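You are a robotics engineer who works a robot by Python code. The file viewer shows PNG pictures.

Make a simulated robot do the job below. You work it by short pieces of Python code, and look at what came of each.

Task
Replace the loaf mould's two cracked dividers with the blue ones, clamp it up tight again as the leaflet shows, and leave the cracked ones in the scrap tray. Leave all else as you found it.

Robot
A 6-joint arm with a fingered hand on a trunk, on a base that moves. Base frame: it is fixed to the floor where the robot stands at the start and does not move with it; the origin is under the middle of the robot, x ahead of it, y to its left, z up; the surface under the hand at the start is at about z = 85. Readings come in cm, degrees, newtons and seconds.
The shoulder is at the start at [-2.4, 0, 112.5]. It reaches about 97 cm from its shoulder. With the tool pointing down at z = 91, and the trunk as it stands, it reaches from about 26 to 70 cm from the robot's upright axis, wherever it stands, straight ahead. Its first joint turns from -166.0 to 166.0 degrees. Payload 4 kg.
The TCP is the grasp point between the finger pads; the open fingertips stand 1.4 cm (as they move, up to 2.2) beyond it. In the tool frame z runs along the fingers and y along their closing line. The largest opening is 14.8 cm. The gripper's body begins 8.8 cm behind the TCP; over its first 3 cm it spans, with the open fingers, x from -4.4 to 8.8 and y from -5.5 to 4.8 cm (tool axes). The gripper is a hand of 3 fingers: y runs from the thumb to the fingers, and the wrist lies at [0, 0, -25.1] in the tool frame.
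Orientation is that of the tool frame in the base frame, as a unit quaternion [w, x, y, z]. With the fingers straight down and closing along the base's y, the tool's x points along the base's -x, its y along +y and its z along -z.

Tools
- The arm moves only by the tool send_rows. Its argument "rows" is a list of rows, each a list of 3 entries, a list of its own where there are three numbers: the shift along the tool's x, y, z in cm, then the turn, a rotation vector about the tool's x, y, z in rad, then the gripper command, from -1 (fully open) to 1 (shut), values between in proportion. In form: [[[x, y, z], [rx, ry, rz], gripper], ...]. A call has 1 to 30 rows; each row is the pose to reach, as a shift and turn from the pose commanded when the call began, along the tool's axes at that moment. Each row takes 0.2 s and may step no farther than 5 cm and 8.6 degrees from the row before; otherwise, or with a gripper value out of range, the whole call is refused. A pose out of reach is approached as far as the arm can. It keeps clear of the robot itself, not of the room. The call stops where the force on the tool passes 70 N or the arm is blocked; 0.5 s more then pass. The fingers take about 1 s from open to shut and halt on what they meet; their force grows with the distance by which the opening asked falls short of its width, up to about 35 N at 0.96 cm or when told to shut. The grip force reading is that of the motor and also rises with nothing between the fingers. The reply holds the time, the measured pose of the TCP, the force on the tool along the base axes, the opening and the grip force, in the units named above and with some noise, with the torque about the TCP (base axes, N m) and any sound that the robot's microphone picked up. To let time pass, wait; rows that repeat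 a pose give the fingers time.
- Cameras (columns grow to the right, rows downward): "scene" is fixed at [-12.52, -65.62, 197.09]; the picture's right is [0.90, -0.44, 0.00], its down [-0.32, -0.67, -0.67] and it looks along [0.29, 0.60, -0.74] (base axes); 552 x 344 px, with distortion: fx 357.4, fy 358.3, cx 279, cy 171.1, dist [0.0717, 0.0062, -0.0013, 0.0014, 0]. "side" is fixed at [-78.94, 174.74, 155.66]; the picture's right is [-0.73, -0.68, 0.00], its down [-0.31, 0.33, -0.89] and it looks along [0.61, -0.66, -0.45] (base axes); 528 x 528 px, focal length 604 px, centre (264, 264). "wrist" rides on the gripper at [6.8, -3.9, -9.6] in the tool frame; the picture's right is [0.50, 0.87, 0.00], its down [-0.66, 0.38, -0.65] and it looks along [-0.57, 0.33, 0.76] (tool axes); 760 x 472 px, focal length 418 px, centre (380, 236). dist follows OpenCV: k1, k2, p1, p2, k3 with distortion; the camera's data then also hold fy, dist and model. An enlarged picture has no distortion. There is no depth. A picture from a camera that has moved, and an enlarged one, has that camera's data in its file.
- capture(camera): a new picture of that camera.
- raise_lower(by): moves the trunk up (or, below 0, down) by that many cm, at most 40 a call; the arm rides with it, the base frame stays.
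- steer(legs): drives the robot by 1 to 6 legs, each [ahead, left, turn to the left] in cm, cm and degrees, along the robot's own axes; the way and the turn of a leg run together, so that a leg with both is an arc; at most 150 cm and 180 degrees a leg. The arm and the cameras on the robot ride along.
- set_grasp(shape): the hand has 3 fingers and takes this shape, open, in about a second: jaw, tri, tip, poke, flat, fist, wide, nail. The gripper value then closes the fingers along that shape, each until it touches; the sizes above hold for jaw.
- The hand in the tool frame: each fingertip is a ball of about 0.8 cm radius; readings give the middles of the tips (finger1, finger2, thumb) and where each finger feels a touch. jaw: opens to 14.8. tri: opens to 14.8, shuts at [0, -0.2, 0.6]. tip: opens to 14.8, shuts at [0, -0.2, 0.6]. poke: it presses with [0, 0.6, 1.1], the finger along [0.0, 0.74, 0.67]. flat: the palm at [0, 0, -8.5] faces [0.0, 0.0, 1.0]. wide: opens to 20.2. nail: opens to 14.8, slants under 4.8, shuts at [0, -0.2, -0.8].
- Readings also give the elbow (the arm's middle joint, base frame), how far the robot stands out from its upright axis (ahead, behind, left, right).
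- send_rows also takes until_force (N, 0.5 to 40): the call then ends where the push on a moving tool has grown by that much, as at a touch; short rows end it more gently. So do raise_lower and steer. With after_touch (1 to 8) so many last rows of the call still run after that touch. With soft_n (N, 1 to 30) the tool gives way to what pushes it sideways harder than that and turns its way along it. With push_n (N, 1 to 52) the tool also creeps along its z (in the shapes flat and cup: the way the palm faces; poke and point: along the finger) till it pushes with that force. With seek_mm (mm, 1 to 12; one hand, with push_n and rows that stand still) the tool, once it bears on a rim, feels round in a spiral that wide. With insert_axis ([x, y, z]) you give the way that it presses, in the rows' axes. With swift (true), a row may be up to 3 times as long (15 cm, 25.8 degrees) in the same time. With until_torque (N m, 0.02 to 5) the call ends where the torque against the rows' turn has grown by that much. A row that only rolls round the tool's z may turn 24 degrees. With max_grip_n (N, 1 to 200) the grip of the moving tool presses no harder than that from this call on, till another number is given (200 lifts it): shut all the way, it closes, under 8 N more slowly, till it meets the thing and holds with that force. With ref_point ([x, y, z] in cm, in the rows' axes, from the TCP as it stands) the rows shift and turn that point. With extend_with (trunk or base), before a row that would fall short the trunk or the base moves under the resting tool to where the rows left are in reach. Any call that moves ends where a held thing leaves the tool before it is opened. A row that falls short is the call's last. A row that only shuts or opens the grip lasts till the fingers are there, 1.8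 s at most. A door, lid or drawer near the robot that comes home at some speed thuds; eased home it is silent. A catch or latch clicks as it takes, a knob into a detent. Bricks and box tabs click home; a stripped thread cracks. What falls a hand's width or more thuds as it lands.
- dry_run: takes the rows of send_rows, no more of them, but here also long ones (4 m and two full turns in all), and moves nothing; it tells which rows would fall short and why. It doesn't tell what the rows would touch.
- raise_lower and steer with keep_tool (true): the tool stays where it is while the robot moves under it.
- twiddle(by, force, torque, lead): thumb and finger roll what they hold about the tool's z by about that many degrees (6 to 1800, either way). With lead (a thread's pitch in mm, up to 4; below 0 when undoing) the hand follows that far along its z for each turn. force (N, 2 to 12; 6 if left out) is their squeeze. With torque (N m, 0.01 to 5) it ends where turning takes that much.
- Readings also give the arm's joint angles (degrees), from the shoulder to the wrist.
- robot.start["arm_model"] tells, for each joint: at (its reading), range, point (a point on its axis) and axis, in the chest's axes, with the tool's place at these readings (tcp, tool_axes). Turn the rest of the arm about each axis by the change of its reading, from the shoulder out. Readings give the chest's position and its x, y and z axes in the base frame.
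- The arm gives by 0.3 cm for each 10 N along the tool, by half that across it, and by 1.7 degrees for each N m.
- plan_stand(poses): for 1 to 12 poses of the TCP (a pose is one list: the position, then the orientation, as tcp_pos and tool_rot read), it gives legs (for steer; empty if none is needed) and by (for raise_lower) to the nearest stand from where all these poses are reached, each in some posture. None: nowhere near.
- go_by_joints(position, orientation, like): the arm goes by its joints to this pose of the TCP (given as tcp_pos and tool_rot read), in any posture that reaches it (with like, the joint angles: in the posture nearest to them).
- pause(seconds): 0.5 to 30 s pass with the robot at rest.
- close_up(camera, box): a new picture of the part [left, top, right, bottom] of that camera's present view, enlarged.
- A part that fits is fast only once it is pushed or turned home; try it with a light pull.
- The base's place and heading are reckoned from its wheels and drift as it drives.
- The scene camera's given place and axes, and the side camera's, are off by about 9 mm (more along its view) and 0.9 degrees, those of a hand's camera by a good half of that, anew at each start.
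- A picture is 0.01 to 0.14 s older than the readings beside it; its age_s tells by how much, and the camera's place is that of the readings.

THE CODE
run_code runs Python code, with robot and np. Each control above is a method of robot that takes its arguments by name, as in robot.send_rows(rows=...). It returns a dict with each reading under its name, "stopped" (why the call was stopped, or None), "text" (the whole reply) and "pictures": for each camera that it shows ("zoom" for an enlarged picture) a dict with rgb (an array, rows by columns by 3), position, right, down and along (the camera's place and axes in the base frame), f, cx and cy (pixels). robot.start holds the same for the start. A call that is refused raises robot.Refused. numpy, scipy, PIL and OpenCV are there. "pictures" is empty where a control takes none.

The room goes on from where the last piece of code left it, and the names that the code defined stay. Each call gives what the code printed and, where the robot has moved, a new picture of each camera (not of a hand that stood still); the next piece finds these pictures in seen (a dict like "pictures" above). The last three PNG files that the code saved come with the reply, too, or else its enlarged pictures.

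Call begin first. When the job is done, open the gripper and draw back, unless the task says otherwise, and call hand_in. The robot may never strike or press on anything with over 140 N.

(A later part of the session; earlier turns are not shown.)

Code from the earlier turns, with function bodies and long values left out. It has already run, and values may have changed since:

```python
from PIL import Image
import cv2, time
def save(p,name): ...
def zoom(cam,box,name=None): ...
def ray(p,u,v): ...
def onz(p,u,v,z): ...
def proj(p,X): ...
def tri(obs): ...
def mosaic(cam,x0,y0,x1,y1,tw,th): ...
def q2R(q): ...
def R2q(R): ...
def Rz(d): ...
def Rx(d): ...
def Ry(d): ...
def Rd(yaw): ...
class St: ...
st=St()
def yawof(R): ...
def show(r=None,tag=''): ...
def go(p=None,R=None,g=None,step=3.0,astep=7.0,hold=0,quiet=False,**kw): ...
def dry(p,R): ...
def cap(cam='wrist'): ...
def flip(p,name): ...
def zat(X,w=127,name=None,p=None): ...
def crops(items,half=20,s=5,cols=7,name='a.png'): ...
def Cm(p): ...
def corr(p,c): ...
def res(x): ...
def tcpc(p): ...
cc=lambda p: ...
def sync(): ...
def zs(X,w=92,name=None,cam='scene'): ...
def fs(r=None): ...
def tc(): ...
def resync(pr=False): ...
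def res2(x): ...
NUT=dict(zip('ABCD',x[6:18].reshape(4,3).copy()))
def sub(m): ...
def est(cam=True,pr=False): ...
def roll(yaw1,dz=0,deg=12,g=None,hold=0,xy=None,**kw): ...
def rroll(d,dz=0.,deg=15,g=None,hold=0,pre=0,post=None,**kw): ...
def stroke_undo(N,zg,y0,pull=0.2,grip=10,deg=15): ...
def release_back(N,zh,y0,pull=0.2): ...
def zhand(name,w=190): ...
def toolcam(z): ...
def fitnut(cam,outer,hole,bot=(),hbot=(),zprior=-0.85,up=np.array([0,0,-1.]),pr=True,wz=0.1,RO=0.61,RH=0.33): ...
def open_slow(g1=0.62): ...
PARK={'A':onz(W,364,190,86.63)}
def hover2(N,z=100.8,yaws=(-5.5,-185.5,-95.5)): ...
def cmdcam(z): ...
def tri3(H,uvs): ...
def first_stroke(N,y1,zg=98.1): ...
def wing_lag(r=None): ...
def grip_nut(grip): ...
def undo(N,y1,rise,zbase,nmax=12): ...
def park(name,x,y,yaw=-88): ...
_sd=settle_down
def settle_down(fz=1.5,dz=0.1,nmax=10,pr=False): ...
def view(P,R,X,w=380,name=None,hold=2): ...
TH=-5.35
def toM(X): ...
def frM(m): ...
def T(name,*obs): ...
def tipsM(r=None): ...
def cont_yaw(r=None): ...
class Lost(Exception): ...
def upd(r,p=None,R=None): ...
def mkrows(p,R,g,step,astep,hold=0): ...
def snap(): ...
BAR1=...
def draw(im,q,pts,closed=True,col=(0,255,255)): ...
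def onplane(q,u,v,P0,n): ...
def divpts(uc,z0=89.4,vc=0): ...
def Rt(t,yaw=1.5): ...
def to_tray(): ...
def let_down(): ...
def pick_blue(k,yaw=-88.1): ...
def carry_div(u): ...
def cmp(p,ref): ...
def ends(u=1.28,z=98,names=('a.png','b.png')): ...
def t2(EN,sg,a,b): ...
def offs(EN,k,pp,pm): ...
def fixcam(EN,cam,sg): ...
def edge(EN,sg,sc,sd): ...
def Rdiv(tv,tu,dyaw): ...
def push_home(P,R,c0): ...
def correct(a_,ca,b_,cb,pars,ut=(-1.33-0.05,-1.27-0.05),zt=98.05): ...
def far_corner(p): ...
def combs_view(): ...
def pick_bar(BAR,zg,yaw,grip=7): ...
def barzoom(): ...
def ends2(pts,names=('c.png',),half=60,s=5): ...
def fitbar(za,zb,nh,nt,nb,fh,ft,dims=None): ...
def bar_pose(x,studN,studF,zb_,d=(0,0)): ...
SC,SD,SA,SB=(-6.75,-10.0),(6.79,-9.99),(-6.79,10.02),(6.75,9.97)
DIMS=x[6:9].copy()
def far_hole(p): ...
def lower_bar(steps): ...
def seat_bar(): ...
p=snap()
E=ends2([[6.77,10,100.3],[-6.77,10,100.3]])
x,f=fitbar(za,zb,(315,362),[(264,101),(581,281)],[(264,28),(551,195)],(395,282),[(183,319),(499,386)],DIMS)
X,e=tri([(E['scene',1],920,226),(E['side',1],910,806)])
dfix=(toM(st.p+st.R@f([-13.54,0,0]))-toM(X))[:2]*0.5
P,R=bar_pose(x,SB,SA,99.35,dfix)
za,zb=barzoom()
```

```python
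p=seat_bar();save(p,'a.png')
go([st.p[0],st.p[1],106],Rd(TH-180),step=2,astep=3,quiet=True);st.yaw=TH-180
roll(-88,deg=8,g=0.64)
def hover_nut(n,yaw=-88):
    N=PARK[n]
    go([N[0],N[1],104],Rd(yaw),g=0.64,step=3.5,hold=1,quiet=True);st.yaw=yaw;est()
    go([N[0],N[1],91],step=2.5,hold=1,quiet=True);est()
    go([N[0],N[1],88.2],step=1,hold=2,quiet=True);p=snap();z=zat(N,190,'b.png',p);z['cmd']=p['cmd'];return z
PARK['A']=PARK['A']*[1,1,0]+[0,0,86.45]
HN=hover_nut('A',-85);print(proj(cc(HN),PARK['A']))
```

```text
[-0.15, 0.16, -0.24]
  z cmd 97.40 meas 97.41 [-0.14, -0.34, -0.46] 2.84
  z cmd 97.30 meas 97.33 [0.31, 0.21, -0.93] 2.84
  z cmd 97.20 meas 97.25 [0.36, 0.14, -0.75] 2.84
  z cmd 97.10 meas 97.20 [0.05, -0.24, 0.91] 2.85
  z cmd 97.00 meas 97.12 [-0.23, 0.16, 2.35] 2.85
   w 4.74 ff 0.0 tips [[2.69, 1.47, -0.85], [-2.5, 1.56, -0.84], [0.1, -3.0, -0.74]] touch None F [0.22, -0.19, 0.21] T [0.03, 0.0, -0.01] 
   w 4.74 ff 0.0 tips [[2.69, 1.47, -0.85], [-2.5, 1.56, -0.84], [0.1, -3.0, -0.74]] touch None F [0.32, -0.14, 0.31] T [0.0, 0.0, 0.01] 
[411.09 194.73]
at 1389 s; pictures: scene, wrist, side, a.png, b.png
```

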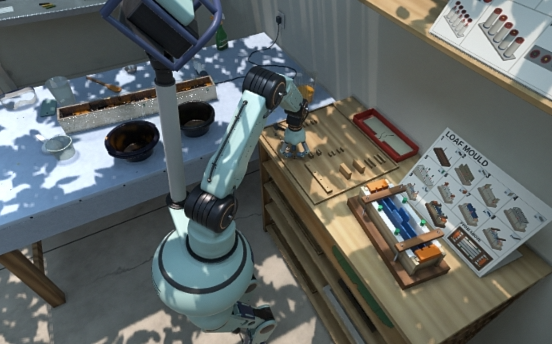

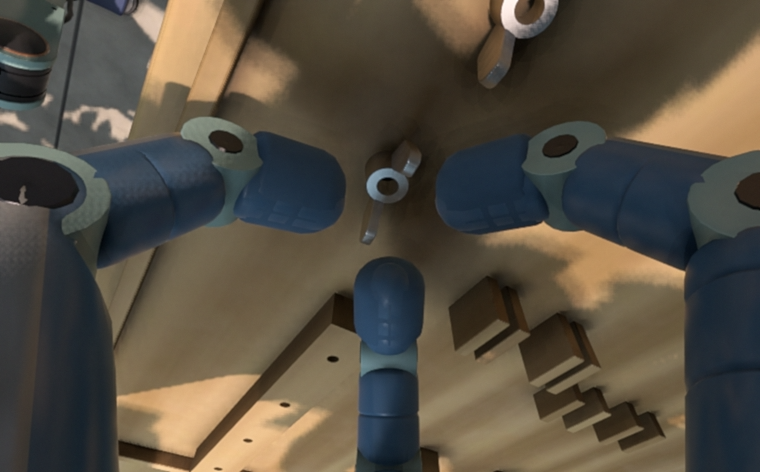

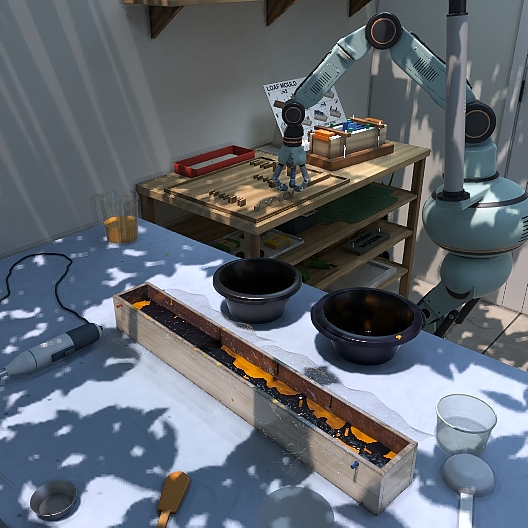

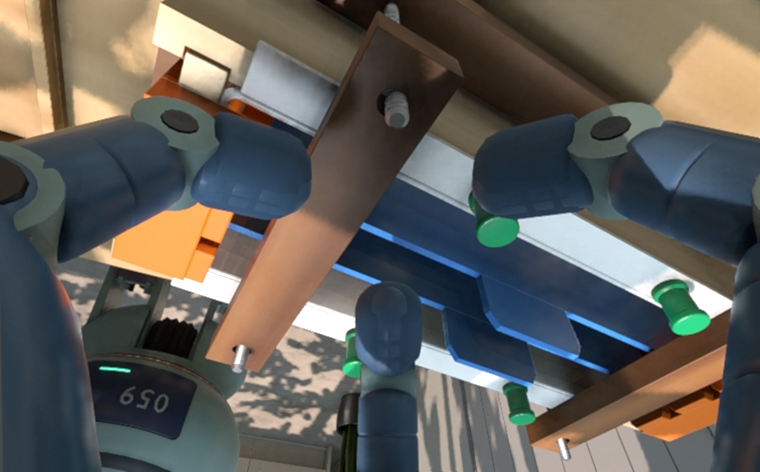

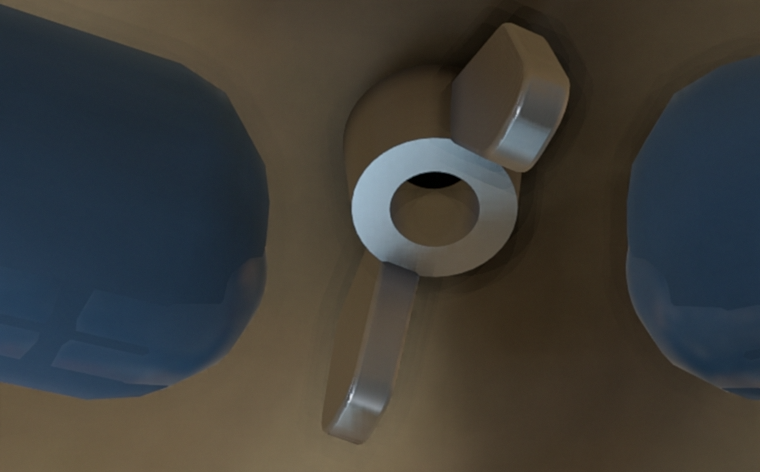

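```python
def nut_on_board(z,c,w1,w2,zt=86.45):
    Xs=[onz(q,*c,zt) for q in (cc(z),cmdcam(z))];X=np.mean(Xs,0);q=cc(z);d=onz(q,*w1,zt+0.97)-onz(q,*w2,zt+0.97);ang=np.degrees(np.arctan2(d[1],d[0]))-180
    print(Xs,ang);return X,ang
X,ang=nut_on_board(HN,(434.5,208),(536,112),(355,412))
q=cc(HN);c=onz(q,434.5,208,86.45)
print('RO',[np.linalg.norm(onz(q,*p_,86.45)-c).round(3) for p_ in [(351,208),(518,207),(435,138),(434,277)]],'RH',[np.linalg.norm(onz(q,*p_,86.45)-c).round(3) for p_ in [(389,209),(480,208),(434,172),(434,246)]])
for H in (0.8,0.85,0.9,1.0):
    print(H,'hole bot',[np.linalg.norm((onz(q,*p_,86.45-H)-c)[:2]).round(3) for p_ in [(435,188),(408,180),(461,179)]],'RB',[np.linalg.norm((onz(q,*p_,86.45-H)-c)[:2]).round(3) for p_ in [(432,64),(343,140),(375,82)]])
def pick_nut(X,ang):
    R=Rd(ang);P=X+R[:,1]*0.05
    go([P[0],P[1],88.0],R,hold=1,quiet=True);st.yaw=ang
    r=go([P[0],P[1],86.0],step=0.5,hold=2,quiet=True);est();print(r['mean force'])
    r=settle_down(fz=0.7,dz=0.08,nmax=6);print('board at',st.p[2],st.last['mean force'])
    z0=zhand(None)
    r=go(g=1,hold=10,quiet=True,max_grip_n=3);fs();z1=zhand(None)
    r=go(st.p+[0,0,1.5],step=0.3,hold=4,quiet=True);fs();z2=zhand(None)
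    Image.fromarray(np.hstack([z0['rgb'][:,180:580],z1['rgb'][:,180:580],z2['rgb'][:,180:580]])).save('a.png');return z0,z1,z2
Z0,Z1,Z2=pick_nut(X,ang)
```

```text
[array([42.01, 30.08, 86.45]), array([41.97, 29.91, 86.45])] -80.13989592755621
RO [np.float64(0.631), np.float64(0.63), np.float64(0.611), np.float64(0.643)] RH [np.float64(0.344), np.float64(0.343), np.float64(0.319), np.float64(0.349)]
0.8 hole bot [np.float64(0.343), np.float64(0.335), np.float64(0.34)] RB [np.float64(0.775), np.float64(0.721), np.float64(0.769)]
0.85 hole bot [np.float64(0.376), np.float64(0.361), np.float64(0.366)] RB [np.float64(0.747), np.float64(0.72), np.float64(0.747)]
0.9 hole bot [np.float64(0.408), np.float64(0.388), np.float64(0.393)] RB [np.float64(0.719), np.float64(0.72), np.float64(0.725)]
1.0 hole bot [np.float64(0.473), np.float64(0.445), np.float64(0.449)] RB [np.float64(0.664), np.float64(0.723), np.float64(0.684)]
[0.04, -0.32, -0.45]
board at 85.60152905699088 [-0.41, 0.15, 1.44]
   w 1.12 ff 3.7 tips [[1.15, 0.65, -0.75], [-1.04, 0.56, -0.97], [-0.03, -1.4, -0.75]] touch [[0.86, 0.14, -0.8], [-0.76, 0.0, -0.77], [0.08, -0.95, -0.73]] F [-0.14, -0.05, 0.98] T [-0.02, 0.04, -0.01] 
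   w 1.11 ff 2.4 tips [[1.15, 0.65, -0.75], [-1.04, 0.56, -0.97], [-0.03, -1.4, -0.75]] touch [[0.89, 0.1, -0.87], [-0.9, 0.04, -0.78], [0.14, -0.78, -0.77]] F [0.13, -0.23, 0.01] T [-0.01, 0.01, -0.01]
at 1399 s; pictures: scene, wrist, side, a.png
```

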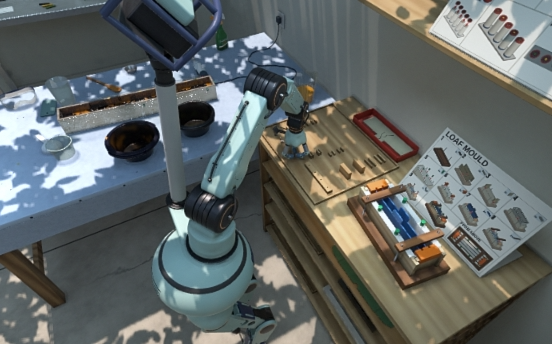

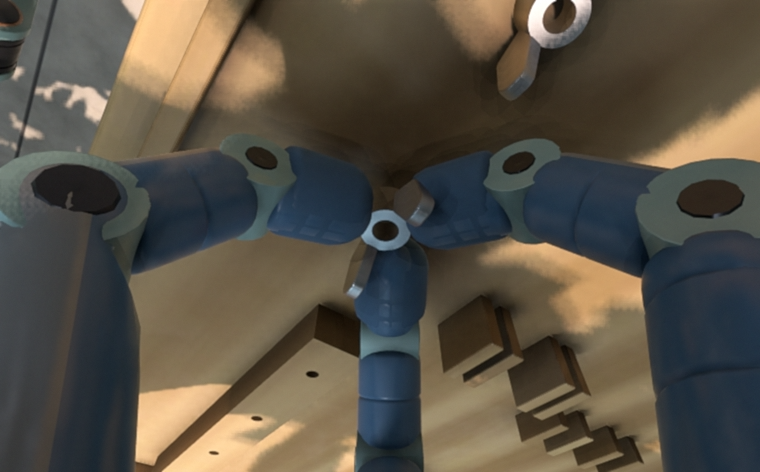

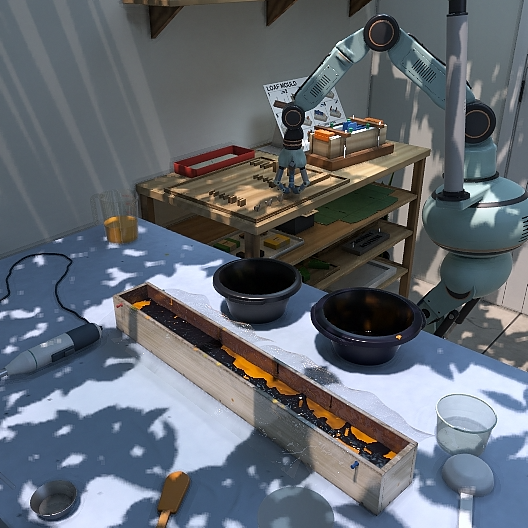

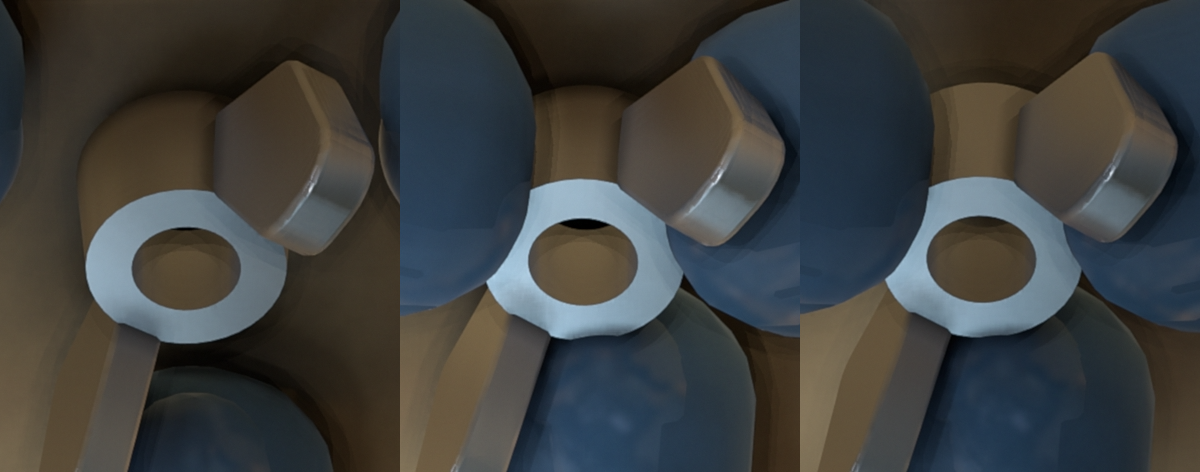

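```python
import inspect
print(robot.start['text'][:1500])
zh=zhand('a.png')
print(onz(toolcam(zh),361,259,-0.83))
```

```text
clock: 0.0
tcp_pos: [46.84, 11.92, 114.08]
tool_rot: [0.0, 0.0, 1.0, 0.0]
contact_force: [0.4, 0.3, 0.5]
torque: [-0.01, -0.03, -0.03]
grip_width: 14.78
finger_force: 0.1
shape: jaw
fingertips: [[7.09, 4.15, 0.62], [-7.11, 4.12, 0.6], [0.06, -8.2, 0.59]]
joint angles: [-14.7, 13.3, 0.0, 87.5, -2.0, 71.9, -74.8]
elbow: [14.16, 3.28, 145.92]
trunk travel left (down, up): [-27.5, 4.2]
robot x, y, heading: [0.11, 0.19, -0.0]
stands out: [55.2, 27.8, 35.0, 26.0]
chest position: [-5.47, -0.04, 113.0]
chest axes: [[0.9912, 0.0, -0.1322], [0.0, 1.0, 0.0], [0.1322, 0.0, 0.9912]]
[ 0.09 -0.13 -0.83]
at 1399 s; pictures: a.png
```

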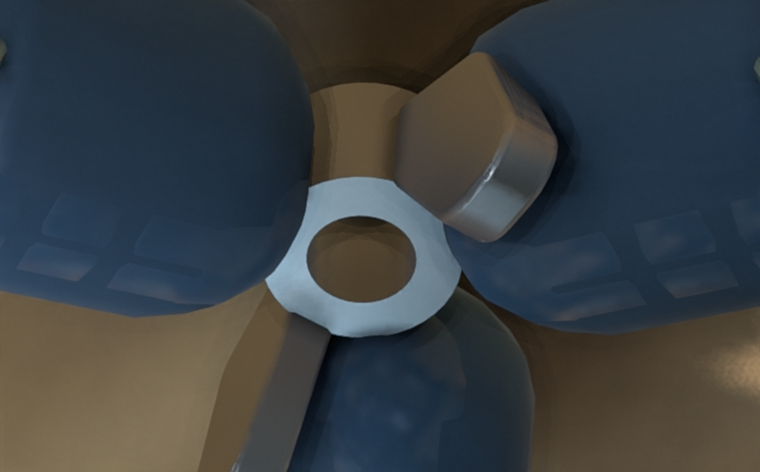

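```python
N=NUT['A']
go([st.p[0],st.p[1],104],step=1.5,quiet=True);fs()
go([N[0],N[1],104],step=2.5,hold=1,quiet=True);est();fs()
go([N[0],N[1],101.0],step=0.6,hold=2,quiet=True);p=snap();fs()
z=zat([N[0],N[1],99.6],190,'b.png',p);z['cmd']=p['cmd']
S=np.array([N[0],N[1],99.02])
print(proj(cc(z),S),proj(cmdcam(z),S),st.p,st.yaw)
zA1=z
zh=zhand('a.png')
```

```text
w 1.11 ff 2.8 tips [[1.15, 0.65, -0.75], [-1.04, 0.56, -0.97], [-0.03, -1.4, -0.75]] touch [[0.97, 0.14, -0.78], [-0.93, 0.03, -0.8], [0.14, -0.71, -0.83]] F [-0.9, 0.5, 0.2] T [-0.01, -0.02, 0.02] 
   w 1.11 ff 2.6 tips [[1.15, 0.65, -0.75], [-1.04, 0.56, -0.97], [-0.03, -1.4, -0.75]] touch [[0.93, 0.1, -0.8], [-0.9, 0.03, -0.72], [0.15, -0.78, -0.81]] F [1.4, -0.8, -0.1] T [-0.01, -0.02, -0.02] 
   w 1.11 ff 3.2 tips [[1.15, 0.65, -0.75], [-1.04, 0.56, -0.97], [-0.03, -1.4, -0.75]] touch [[0.92, 0.06, -0.79], [-0.92, 0.0, -0.8], [0.06, -0.85, -0.83]] F [-0.16, -0.19, -0.51] T [-0.01, 0.01, -0.02] 
[414.22 154.34] [406.11 148.09] [ 49.37  -9.43 100.99] -80.13989592755621
at 1408 s; pictures: scene, wrist, side, b.png, a.png
```

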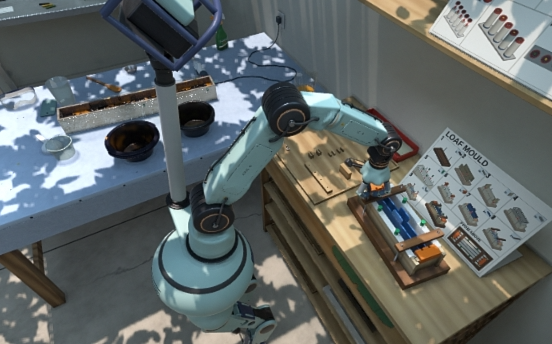

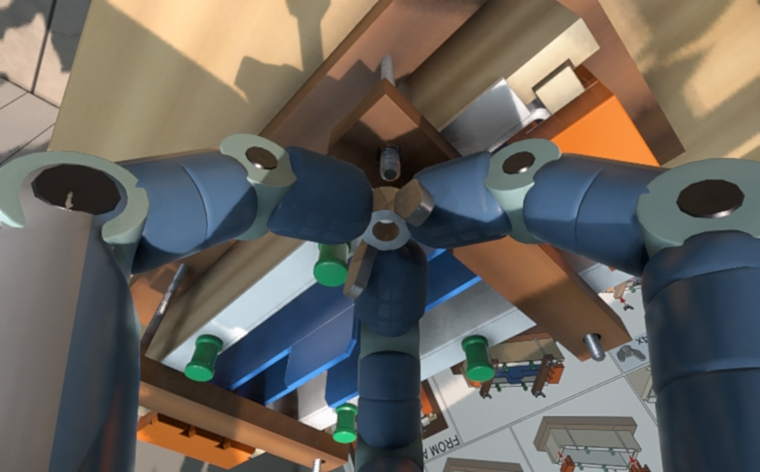

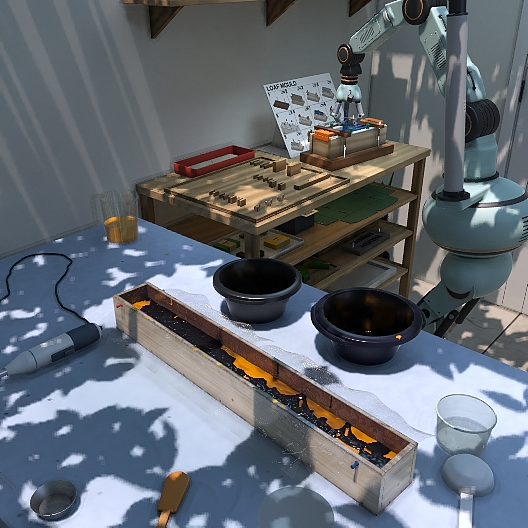

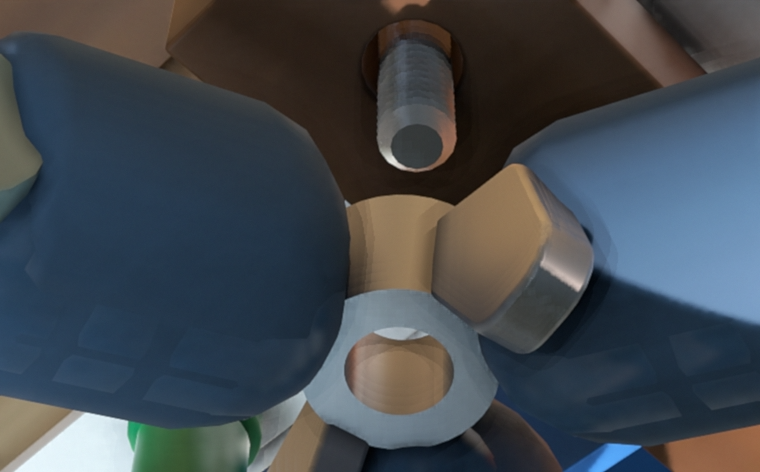

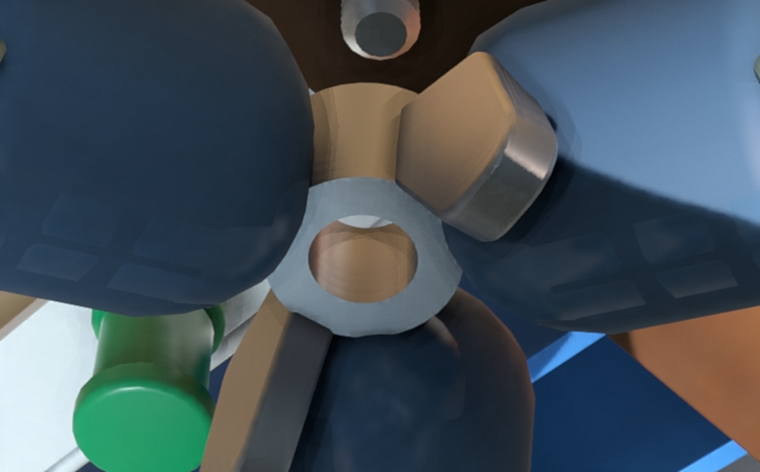

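```python
q=toolcam(zh)
s=onz(q,380.5,35,st.p[2]-99.02);print('stud in tool',s)
top=onz(q,362,258.5,-0.83);print('top',top)
# overlay circles
def circ(q,c,r,img,col,n=(0,0,1)):
    n=np.array(n,float);n/=np.linalg.norm(n);a=np.cross(n,[0,1,0]);a/=np.linalg.norm(a);b=np.cross(n,a)
    for t in np.linspace(0,2*np.pi,48,endpoint=False):
        u,v=proj(q,np.array(c)+r*(np.cos(t)*a+np.sin(t)*b));cv2.circle(img,(int(round(u)),int(round(v))),1,col,-1)
img=zh['rgb'].copy()
circ(q,top,0.34,img,(255,0,0));circ(q,top,0.63,img,(255,0,0))
b=top+[0,0,0.82]
circ(q,b,0.34,img,(0,255,0));circ(q,b,0.73,img,(0,255,0))
circ(q,s,0.195,img,(255,255,0))
Image.fromarray(cv2.resize(img[0:400,200:560],None,fx=2,fy=2,interpolation=cv2.INTER_CUBIC)).save('a.png')
```

```text
stud in tool [0.05 0.08 1.97]
top [ 0.1  -0.13 -0.83]
at 1408 s; pictures: a.png
```

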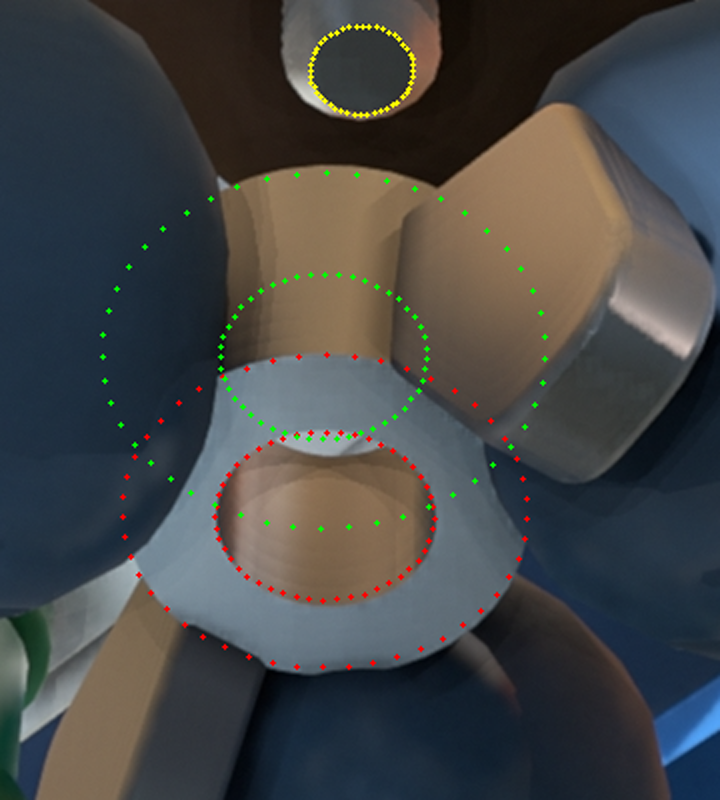

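```python
def tshift(dx,dy): return st.R[:,0]*dx+st.R[:,1]*dy
P=st.p+tshift(-0.04,0.20);P[2]=100.4
go(P,step=0.3,hold=3,quiet=True);est();fs()
zh=zhand(None);q=toolcam(zh)
def ovl(zh,top,name='a.png',zs_=None):
    q=toolcam(zh);img=zh['rgb'].copy();b=np.array(top)+[0,0,0.82]
    circ(q,top,0.34,img,(255,0,0))
    zz=st.p[2]-99.02 if zs_ is None else zs_
    circ(q,[b[0],b[1],zz],0.195,img,(255,255,0));circ(q,[b[0],b[1],zz+0.1],0.3,img,(0,255,255))
    circ(q,[b[0],b[1],zz+1.02],0.3,img,(0,255,255))
    Image.fromarray(cv2.resize(img[0:400,200:560],None,fx=2,fy=2,interpolation=cv2.INTER_CUBIC)).save(name)
ovl(zh,[0.09,-0.12,-0.83]);print(st.p)
```

```text
w 1.11 ff 2.7 tips [[1.15, 0.65, -0.75], [-1.04, 0.56, -0.97], [-0.03, -1.4, -0.75]] touch [[0.93, 0.09, -0.8], [-0.91, 0.02, -0.76], [0.09, -0.79, -0.8]] F [0.03, -0.31, 0.27] T [0.0, 0.02, 0.01] 
[ 49.59  -9.43 100.4 ]
at 1409 s; pictures: scene, wrist, side, a.png
```

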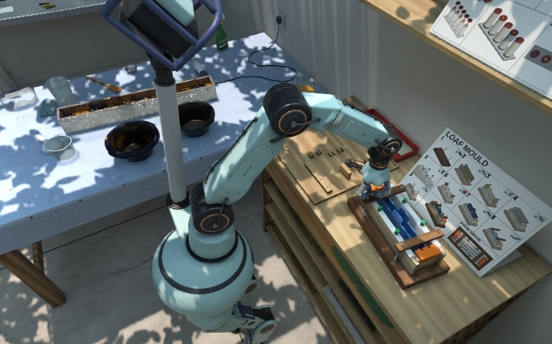

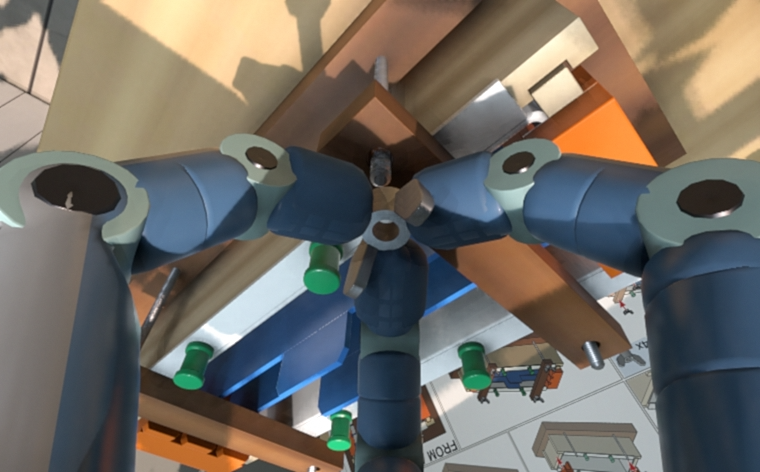

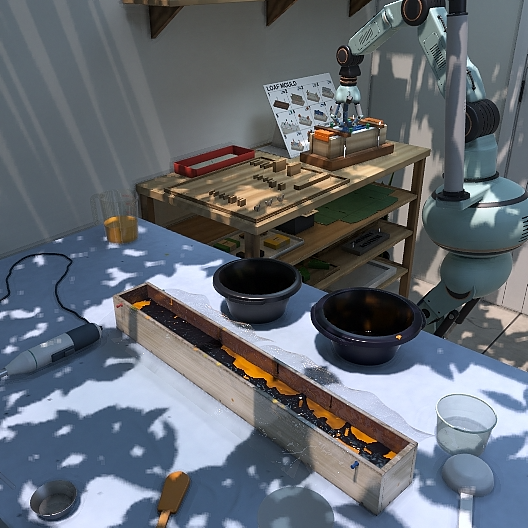

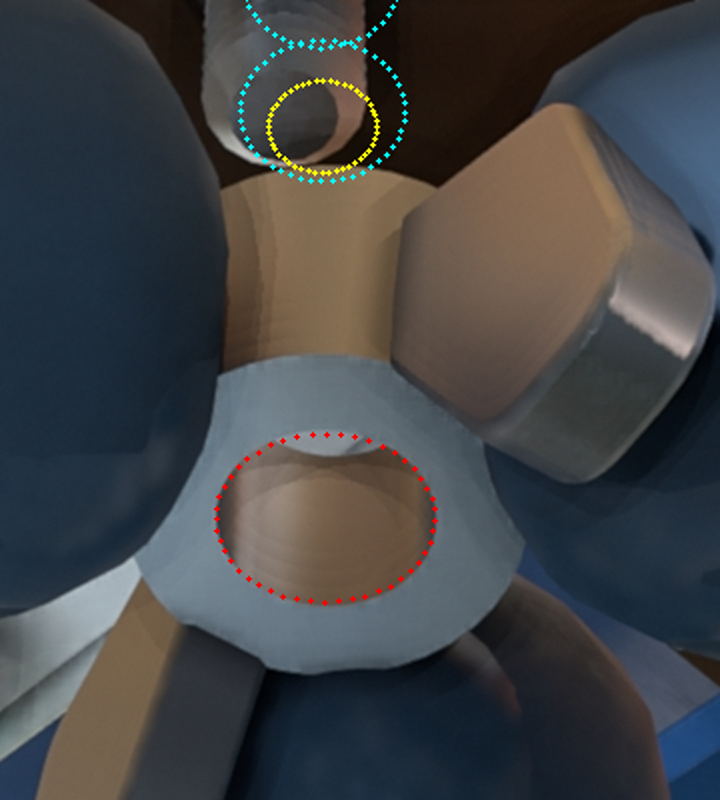

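```python
ims=[]
for i in range(6):
    if i>=2: go(hold=2,quiet=True)
    zh=zhand(None);img=zh['rgb'].copy();q=toolcam(zh)
    circ(q,[0.09,-0.12,st.p[2]-99.02],0.195,img,(255,255,0))
    ims.append(cv2.resize(img[0:130,290:440],None,fx=3,fy=3,interpolation=cv2.INTER_CUBIC));print(st.last['tcp_pos'],tcpc(zh)[0])
Image.fromarray(np.vstack([np.hstack(ims[:3]),np.hstack(ims[3:])])).save('a.png')
```

```text
[49.7, -9.44, 100.4] [ 49.69  -9.43 100.41]
[49.7, -9.44, 100.4] [ 49.69  -9.43 100.41]
[49.7, -9.44, 100.41] [ 49.69  -9.43 100.41]
[49.7, -9.44, 100.4] [ 49.69  -9.43 100.41]
[49.7, -9.44, 100.41] [ 49.69  -9.43 100.42]
[49.7, -9.44, 100.41] [ 49.69  -9.43 100.41]
at 1412 s; pictures: scene, wrist, side, a.png
```

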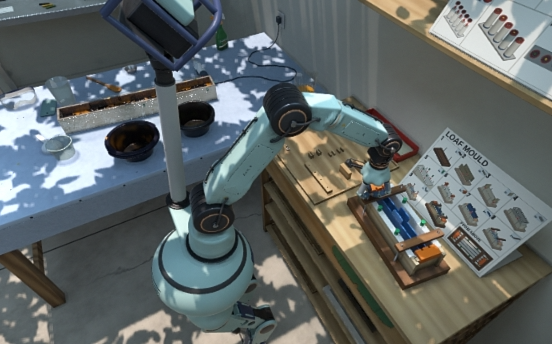

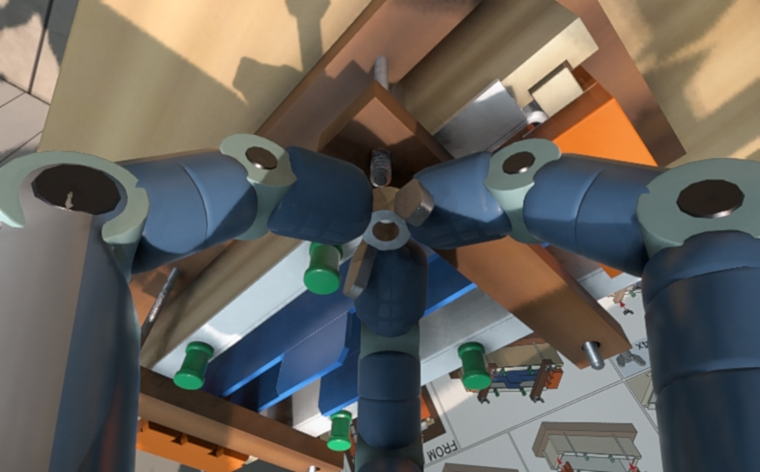

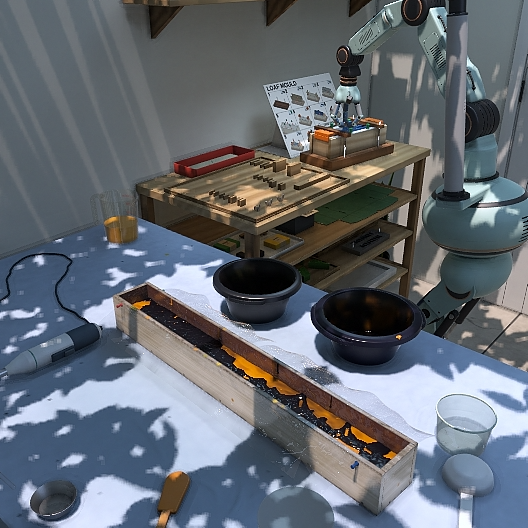

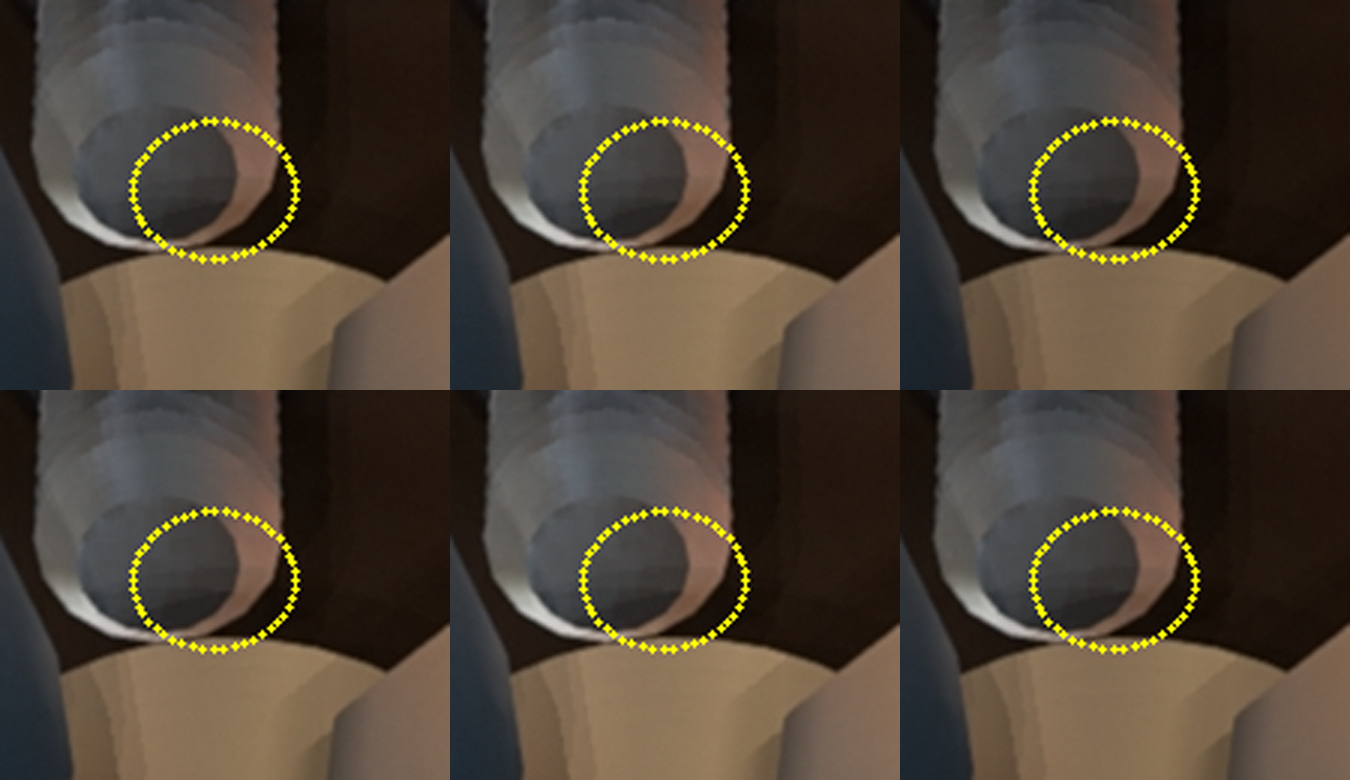

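```python
SA=onz(cc(zh),342,57.7,99.02);print(SA)
nb=np.array([0.09,-0.12,0.0])
def nutw(nb): 
    r=st.last;return np.array(r['tcp_pos'])+q2R(r['tool_rot'])@nb
def servo(S,nb,z,gain=0.8,pr=True,**kw):
    e=S[:2]-nutw(nb)[:2]
    r=go([st.p[0]+gain*e[0],st.p[1]+gain*e[1],z],step=0.3,hold=3,quiet=True,**kw)
    if pr: print('z %.2f'%z,'meas',r['tcp_pos'],'err',(nutw(nb)-S)[:2].round(3),'cmd',st.p.round(2),'F',r['mean force'],'w',r['grip_width'])
    return r
for z_ in [100.4,100.1,99.8,99.5,99.35,99.25]:
    servo(SA,nb,z_)
zh=zhand(None);ovl(zh,[0.09,-0.12,-0.83])
```

```text
[49.43 -9.42 99.02]
z 100.40 meas [49.59, -9.47, 100.29] err [0.03 0.01] cmd [ 49.48  -9.47 100.4 ] F [0.01, -0.33, -0.05] w 1.11
z 100.10 meas [49.5, -9.45, 100.26] err [-0.06  0.04] cmd [ 49.45  -9.48 100.1 ] F [-0.08, 0.35, -0.34] w 1.11
z 99.80 meas [49.44, -9.44, 99.98] err [-0.12  0.04] cmd [49.5  -9.51 99.8 ] F [0.06, 0.01, -0.43] w 1.11
z 99.50 meas [49.53, -9.37, 99.68] err [-0.03  0.12] cmd [49.59 -9.55 99.5 ] F [-0.03, 0.49, 0.0] w 1.11
z 99.35 meas [49.56, -9.61, 99.23] err [ 0.   -0.12] cmd [49.62 -9.64 99.35] F [-0.03, 0.4, -0.34] w 1.11
z 99.25 meas [49.58, -9.6, 99.25] err [ 0.02 -0.12] cmd [49.62 -9.54 99.25] F [-0.21, -0.13, 0.12] w 1.11
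at 1418 s; pictures: scene, wrist, side, a.png
```

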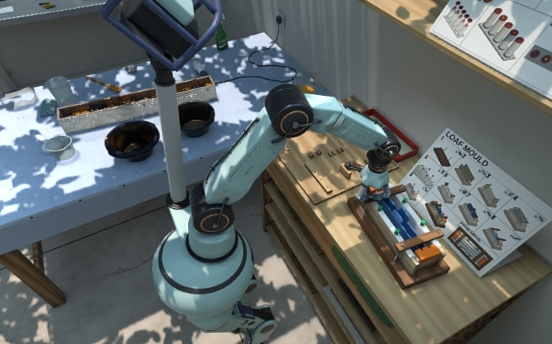

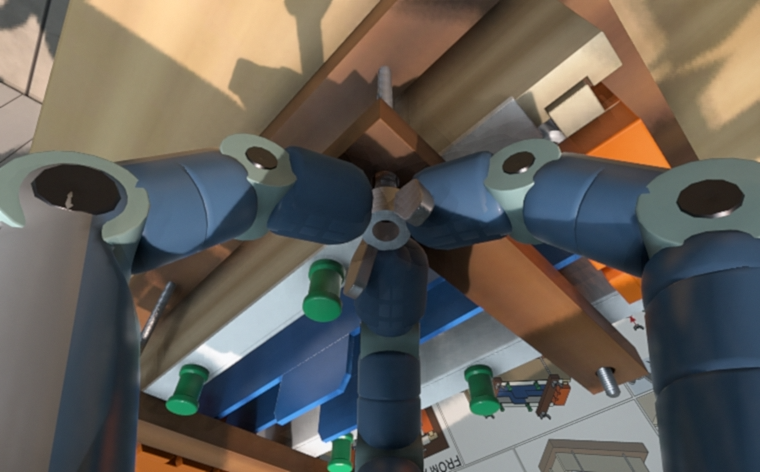

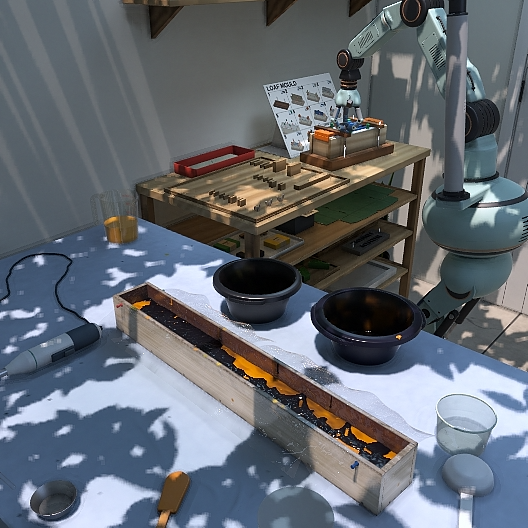

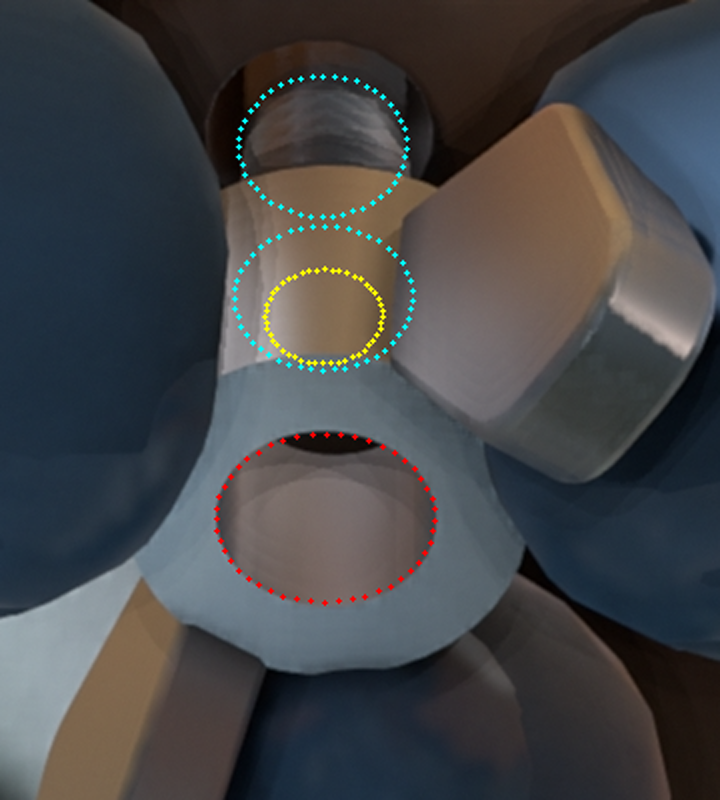

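```python
for z_ in [99.2,99.1,99.0,98.9,98.8,98.7,98.6]:
    r=servo(SA,nb,z_,gain=0.4 if z_>98.95 else 0.0)
    if r['mean force'][2]>1.0: break
fs()
zh=zhand(None);ovl(zh,[0.09,-0.12,-0.83])
```

```text
z 99.20 meas [49.53, -9.34, 99.25] err [-0.03  0.14] cmd [49.61 -9.49 99.2 ] F [-0.23, -0.08, 0.05] w 1.11
z 99.10 meas [49.59, -9.46, 99.12] err [0.03 0.03] cmd [49.62 -9.55 99.1 ] F [0.05, -0.33, -0.27] w 1.11
z 99.00 meas [49.74, -9.39, 98.96] err [0.18 0.1 ] cmd [49.61 -9.56 99.  ] F [0.29, 0.13, -0.42] w 1.11
z 98.90 meas [49.63, -9.37, 99.02] err [0.07 0.12] cmd [49.61 -9.56 98.9 ] F [0.12, -0.08, 0.02] w 1.11
z 98.80 meas [49.72, -9.5, 98.85] err [ 0.16 -0.01] cmd [49.61 -9.56 98.8 ] F [-0.8, -0.15, 0.96] w 1.11
z 98.70 meas [49.69, -9.43, 98.82] err [0.13 0.06] cmd [49.61 -9.56 98.7 ] F [-0.22, -0.17, 0.13] w 1.11
z 98.60 meas [49.54, -9.6, 98.58] err [-0.02 -0.12] cmd [49.61 -9.56 98.6 ] F [0.12, 0.28, -0.3] w 1.11
   w 1.11 ff 3.1 tips [[1.15, 0.65, -0.75], [-1.04, 0.56, -0.97], [-0.03, -1.4, -0.75]] touch [[0.94, 0.15, -0.79], [-0.92, 0.03, -0.81], [0.11, -0.76, -0.81]] F [0.12, 0.28, -0.3] T [0.0, 0.0, 0.01]
at 1424 s; pictures: scene, wrist, side, a.png
```

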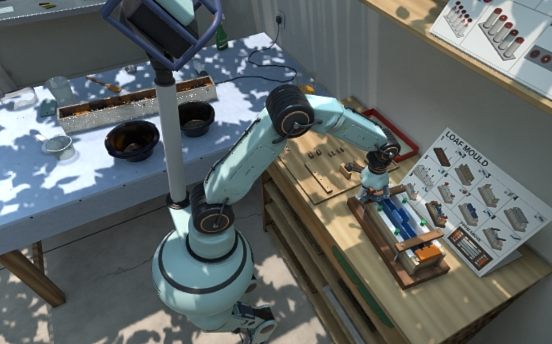

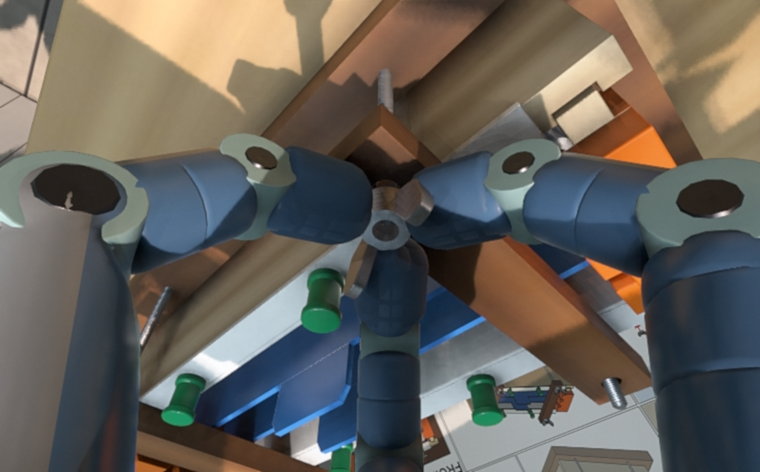

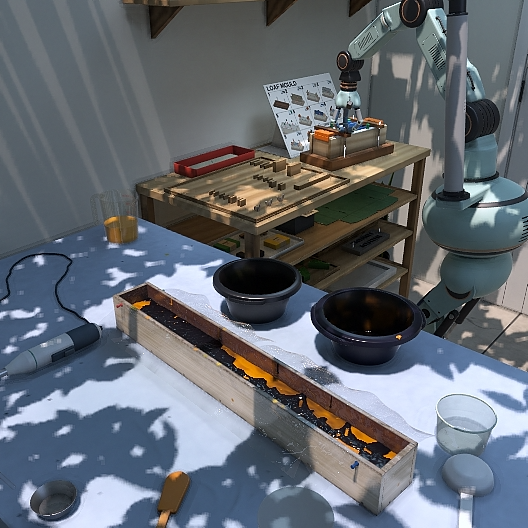

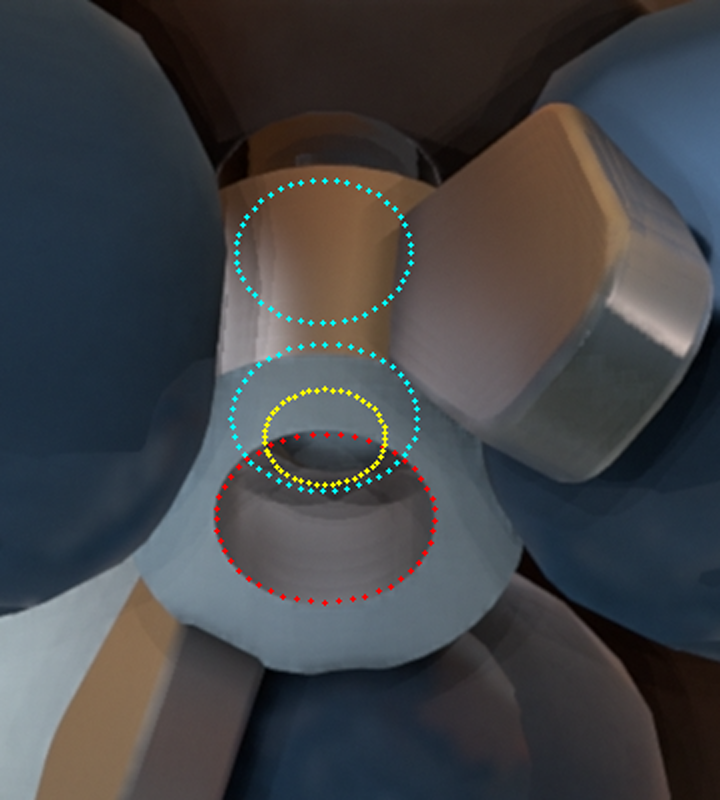

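```python
for z_ in [98.52,98.44,98.36,98.28,98.2]:
    r=servo(SA,nb,z_,gain=0.0)
    if r['mean force'][2]>1.0: break
fs();print(r['text'])
zh=zhand(None);ovl(zh,[0.09,-0.12,-0.83])
```

```text
z 98.52 meas [49.63, -9.57, 98.51] err [ 0.07 -0.09] cmd [49.61 -9.56 98.52] F [0.2, 0.16, 0.1] w 1.11
z 98.44 meas [49.69, -9.43, 98.41] err [0.13 0.06] cmd [49.61 -9.56 98.44] F [0.21, 0.28, -0.37] w 1.04
z 98.36 meas [49.69, -9.43, 98.41] err [0.13 0.06] cmd [49.61 -9.56 98.36] F [0.42, 0.11, -0.23] w 1.04
z 98.28 meas [49.71, -9.38, 98.37] err [0.15 0.1 ] cmd [49.61 -9.56 98.28] F [-0.3, -1.17, 1.09] w 1.11
   w 1.11 ff 2.9 tips [[1.12, 0.69, -0.86], [-1.03, 0.6, -0.81], [-0.03, -1.4, -0.75]] touch [[0.85, 0.07, -0.89], [-0.97, 0.06, -0.81], [0.06, -0.93, -0.72]] F [-0.3, -1.17, 1.09] T [0.02, 0.0, 0.02] 
clock: 1427.6
tcp_pos: [49.71, -9.38, 98.37]
tool_rot: [0.0, 0.645, 0.764, 0.0]
contact_force: [-0.9, -1.6, 1.6]
mean force: [-0.3, -1.17, 1.09]
torque: [0.02, 0.0, 0.02]
grip_width: 1.11
finger_force: 2.9
shape: nail
fingertips: [[1.12, 0.69, -0.86], [-1.03, 0.6, -0.81], [-0.03, -1.4, -0.75]]
touch: [[0.85, 0.07, -0.89], [-0.97, 0.06, -0.81], [0.06, -0.93, -0.72]]
joint angles: [10.7, 25.3, 0.0, 95.8, 1.8, 51.4, -21.4]
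elbow: [20.48, -3.6, 141.83]
joints allow a turn about the tool's z of: [190.0, -150.0]
trunk travel left (down, up): [-27.5, 4.1]
robot x, y, heading: [0.11, 0.19, -0.0]
stands out: [54.8, 27.8, 35.0, 26.0]
chest position: [-5.44, -0.02, 113.02]
chest axes: [[0.9913, 0.0, -0.1316], [0.0, 1.0, 0.0001], [0.1316, -0.0001, 0.9913]]
at 1428 s; pictures: scene, wrist, side, a.png
```

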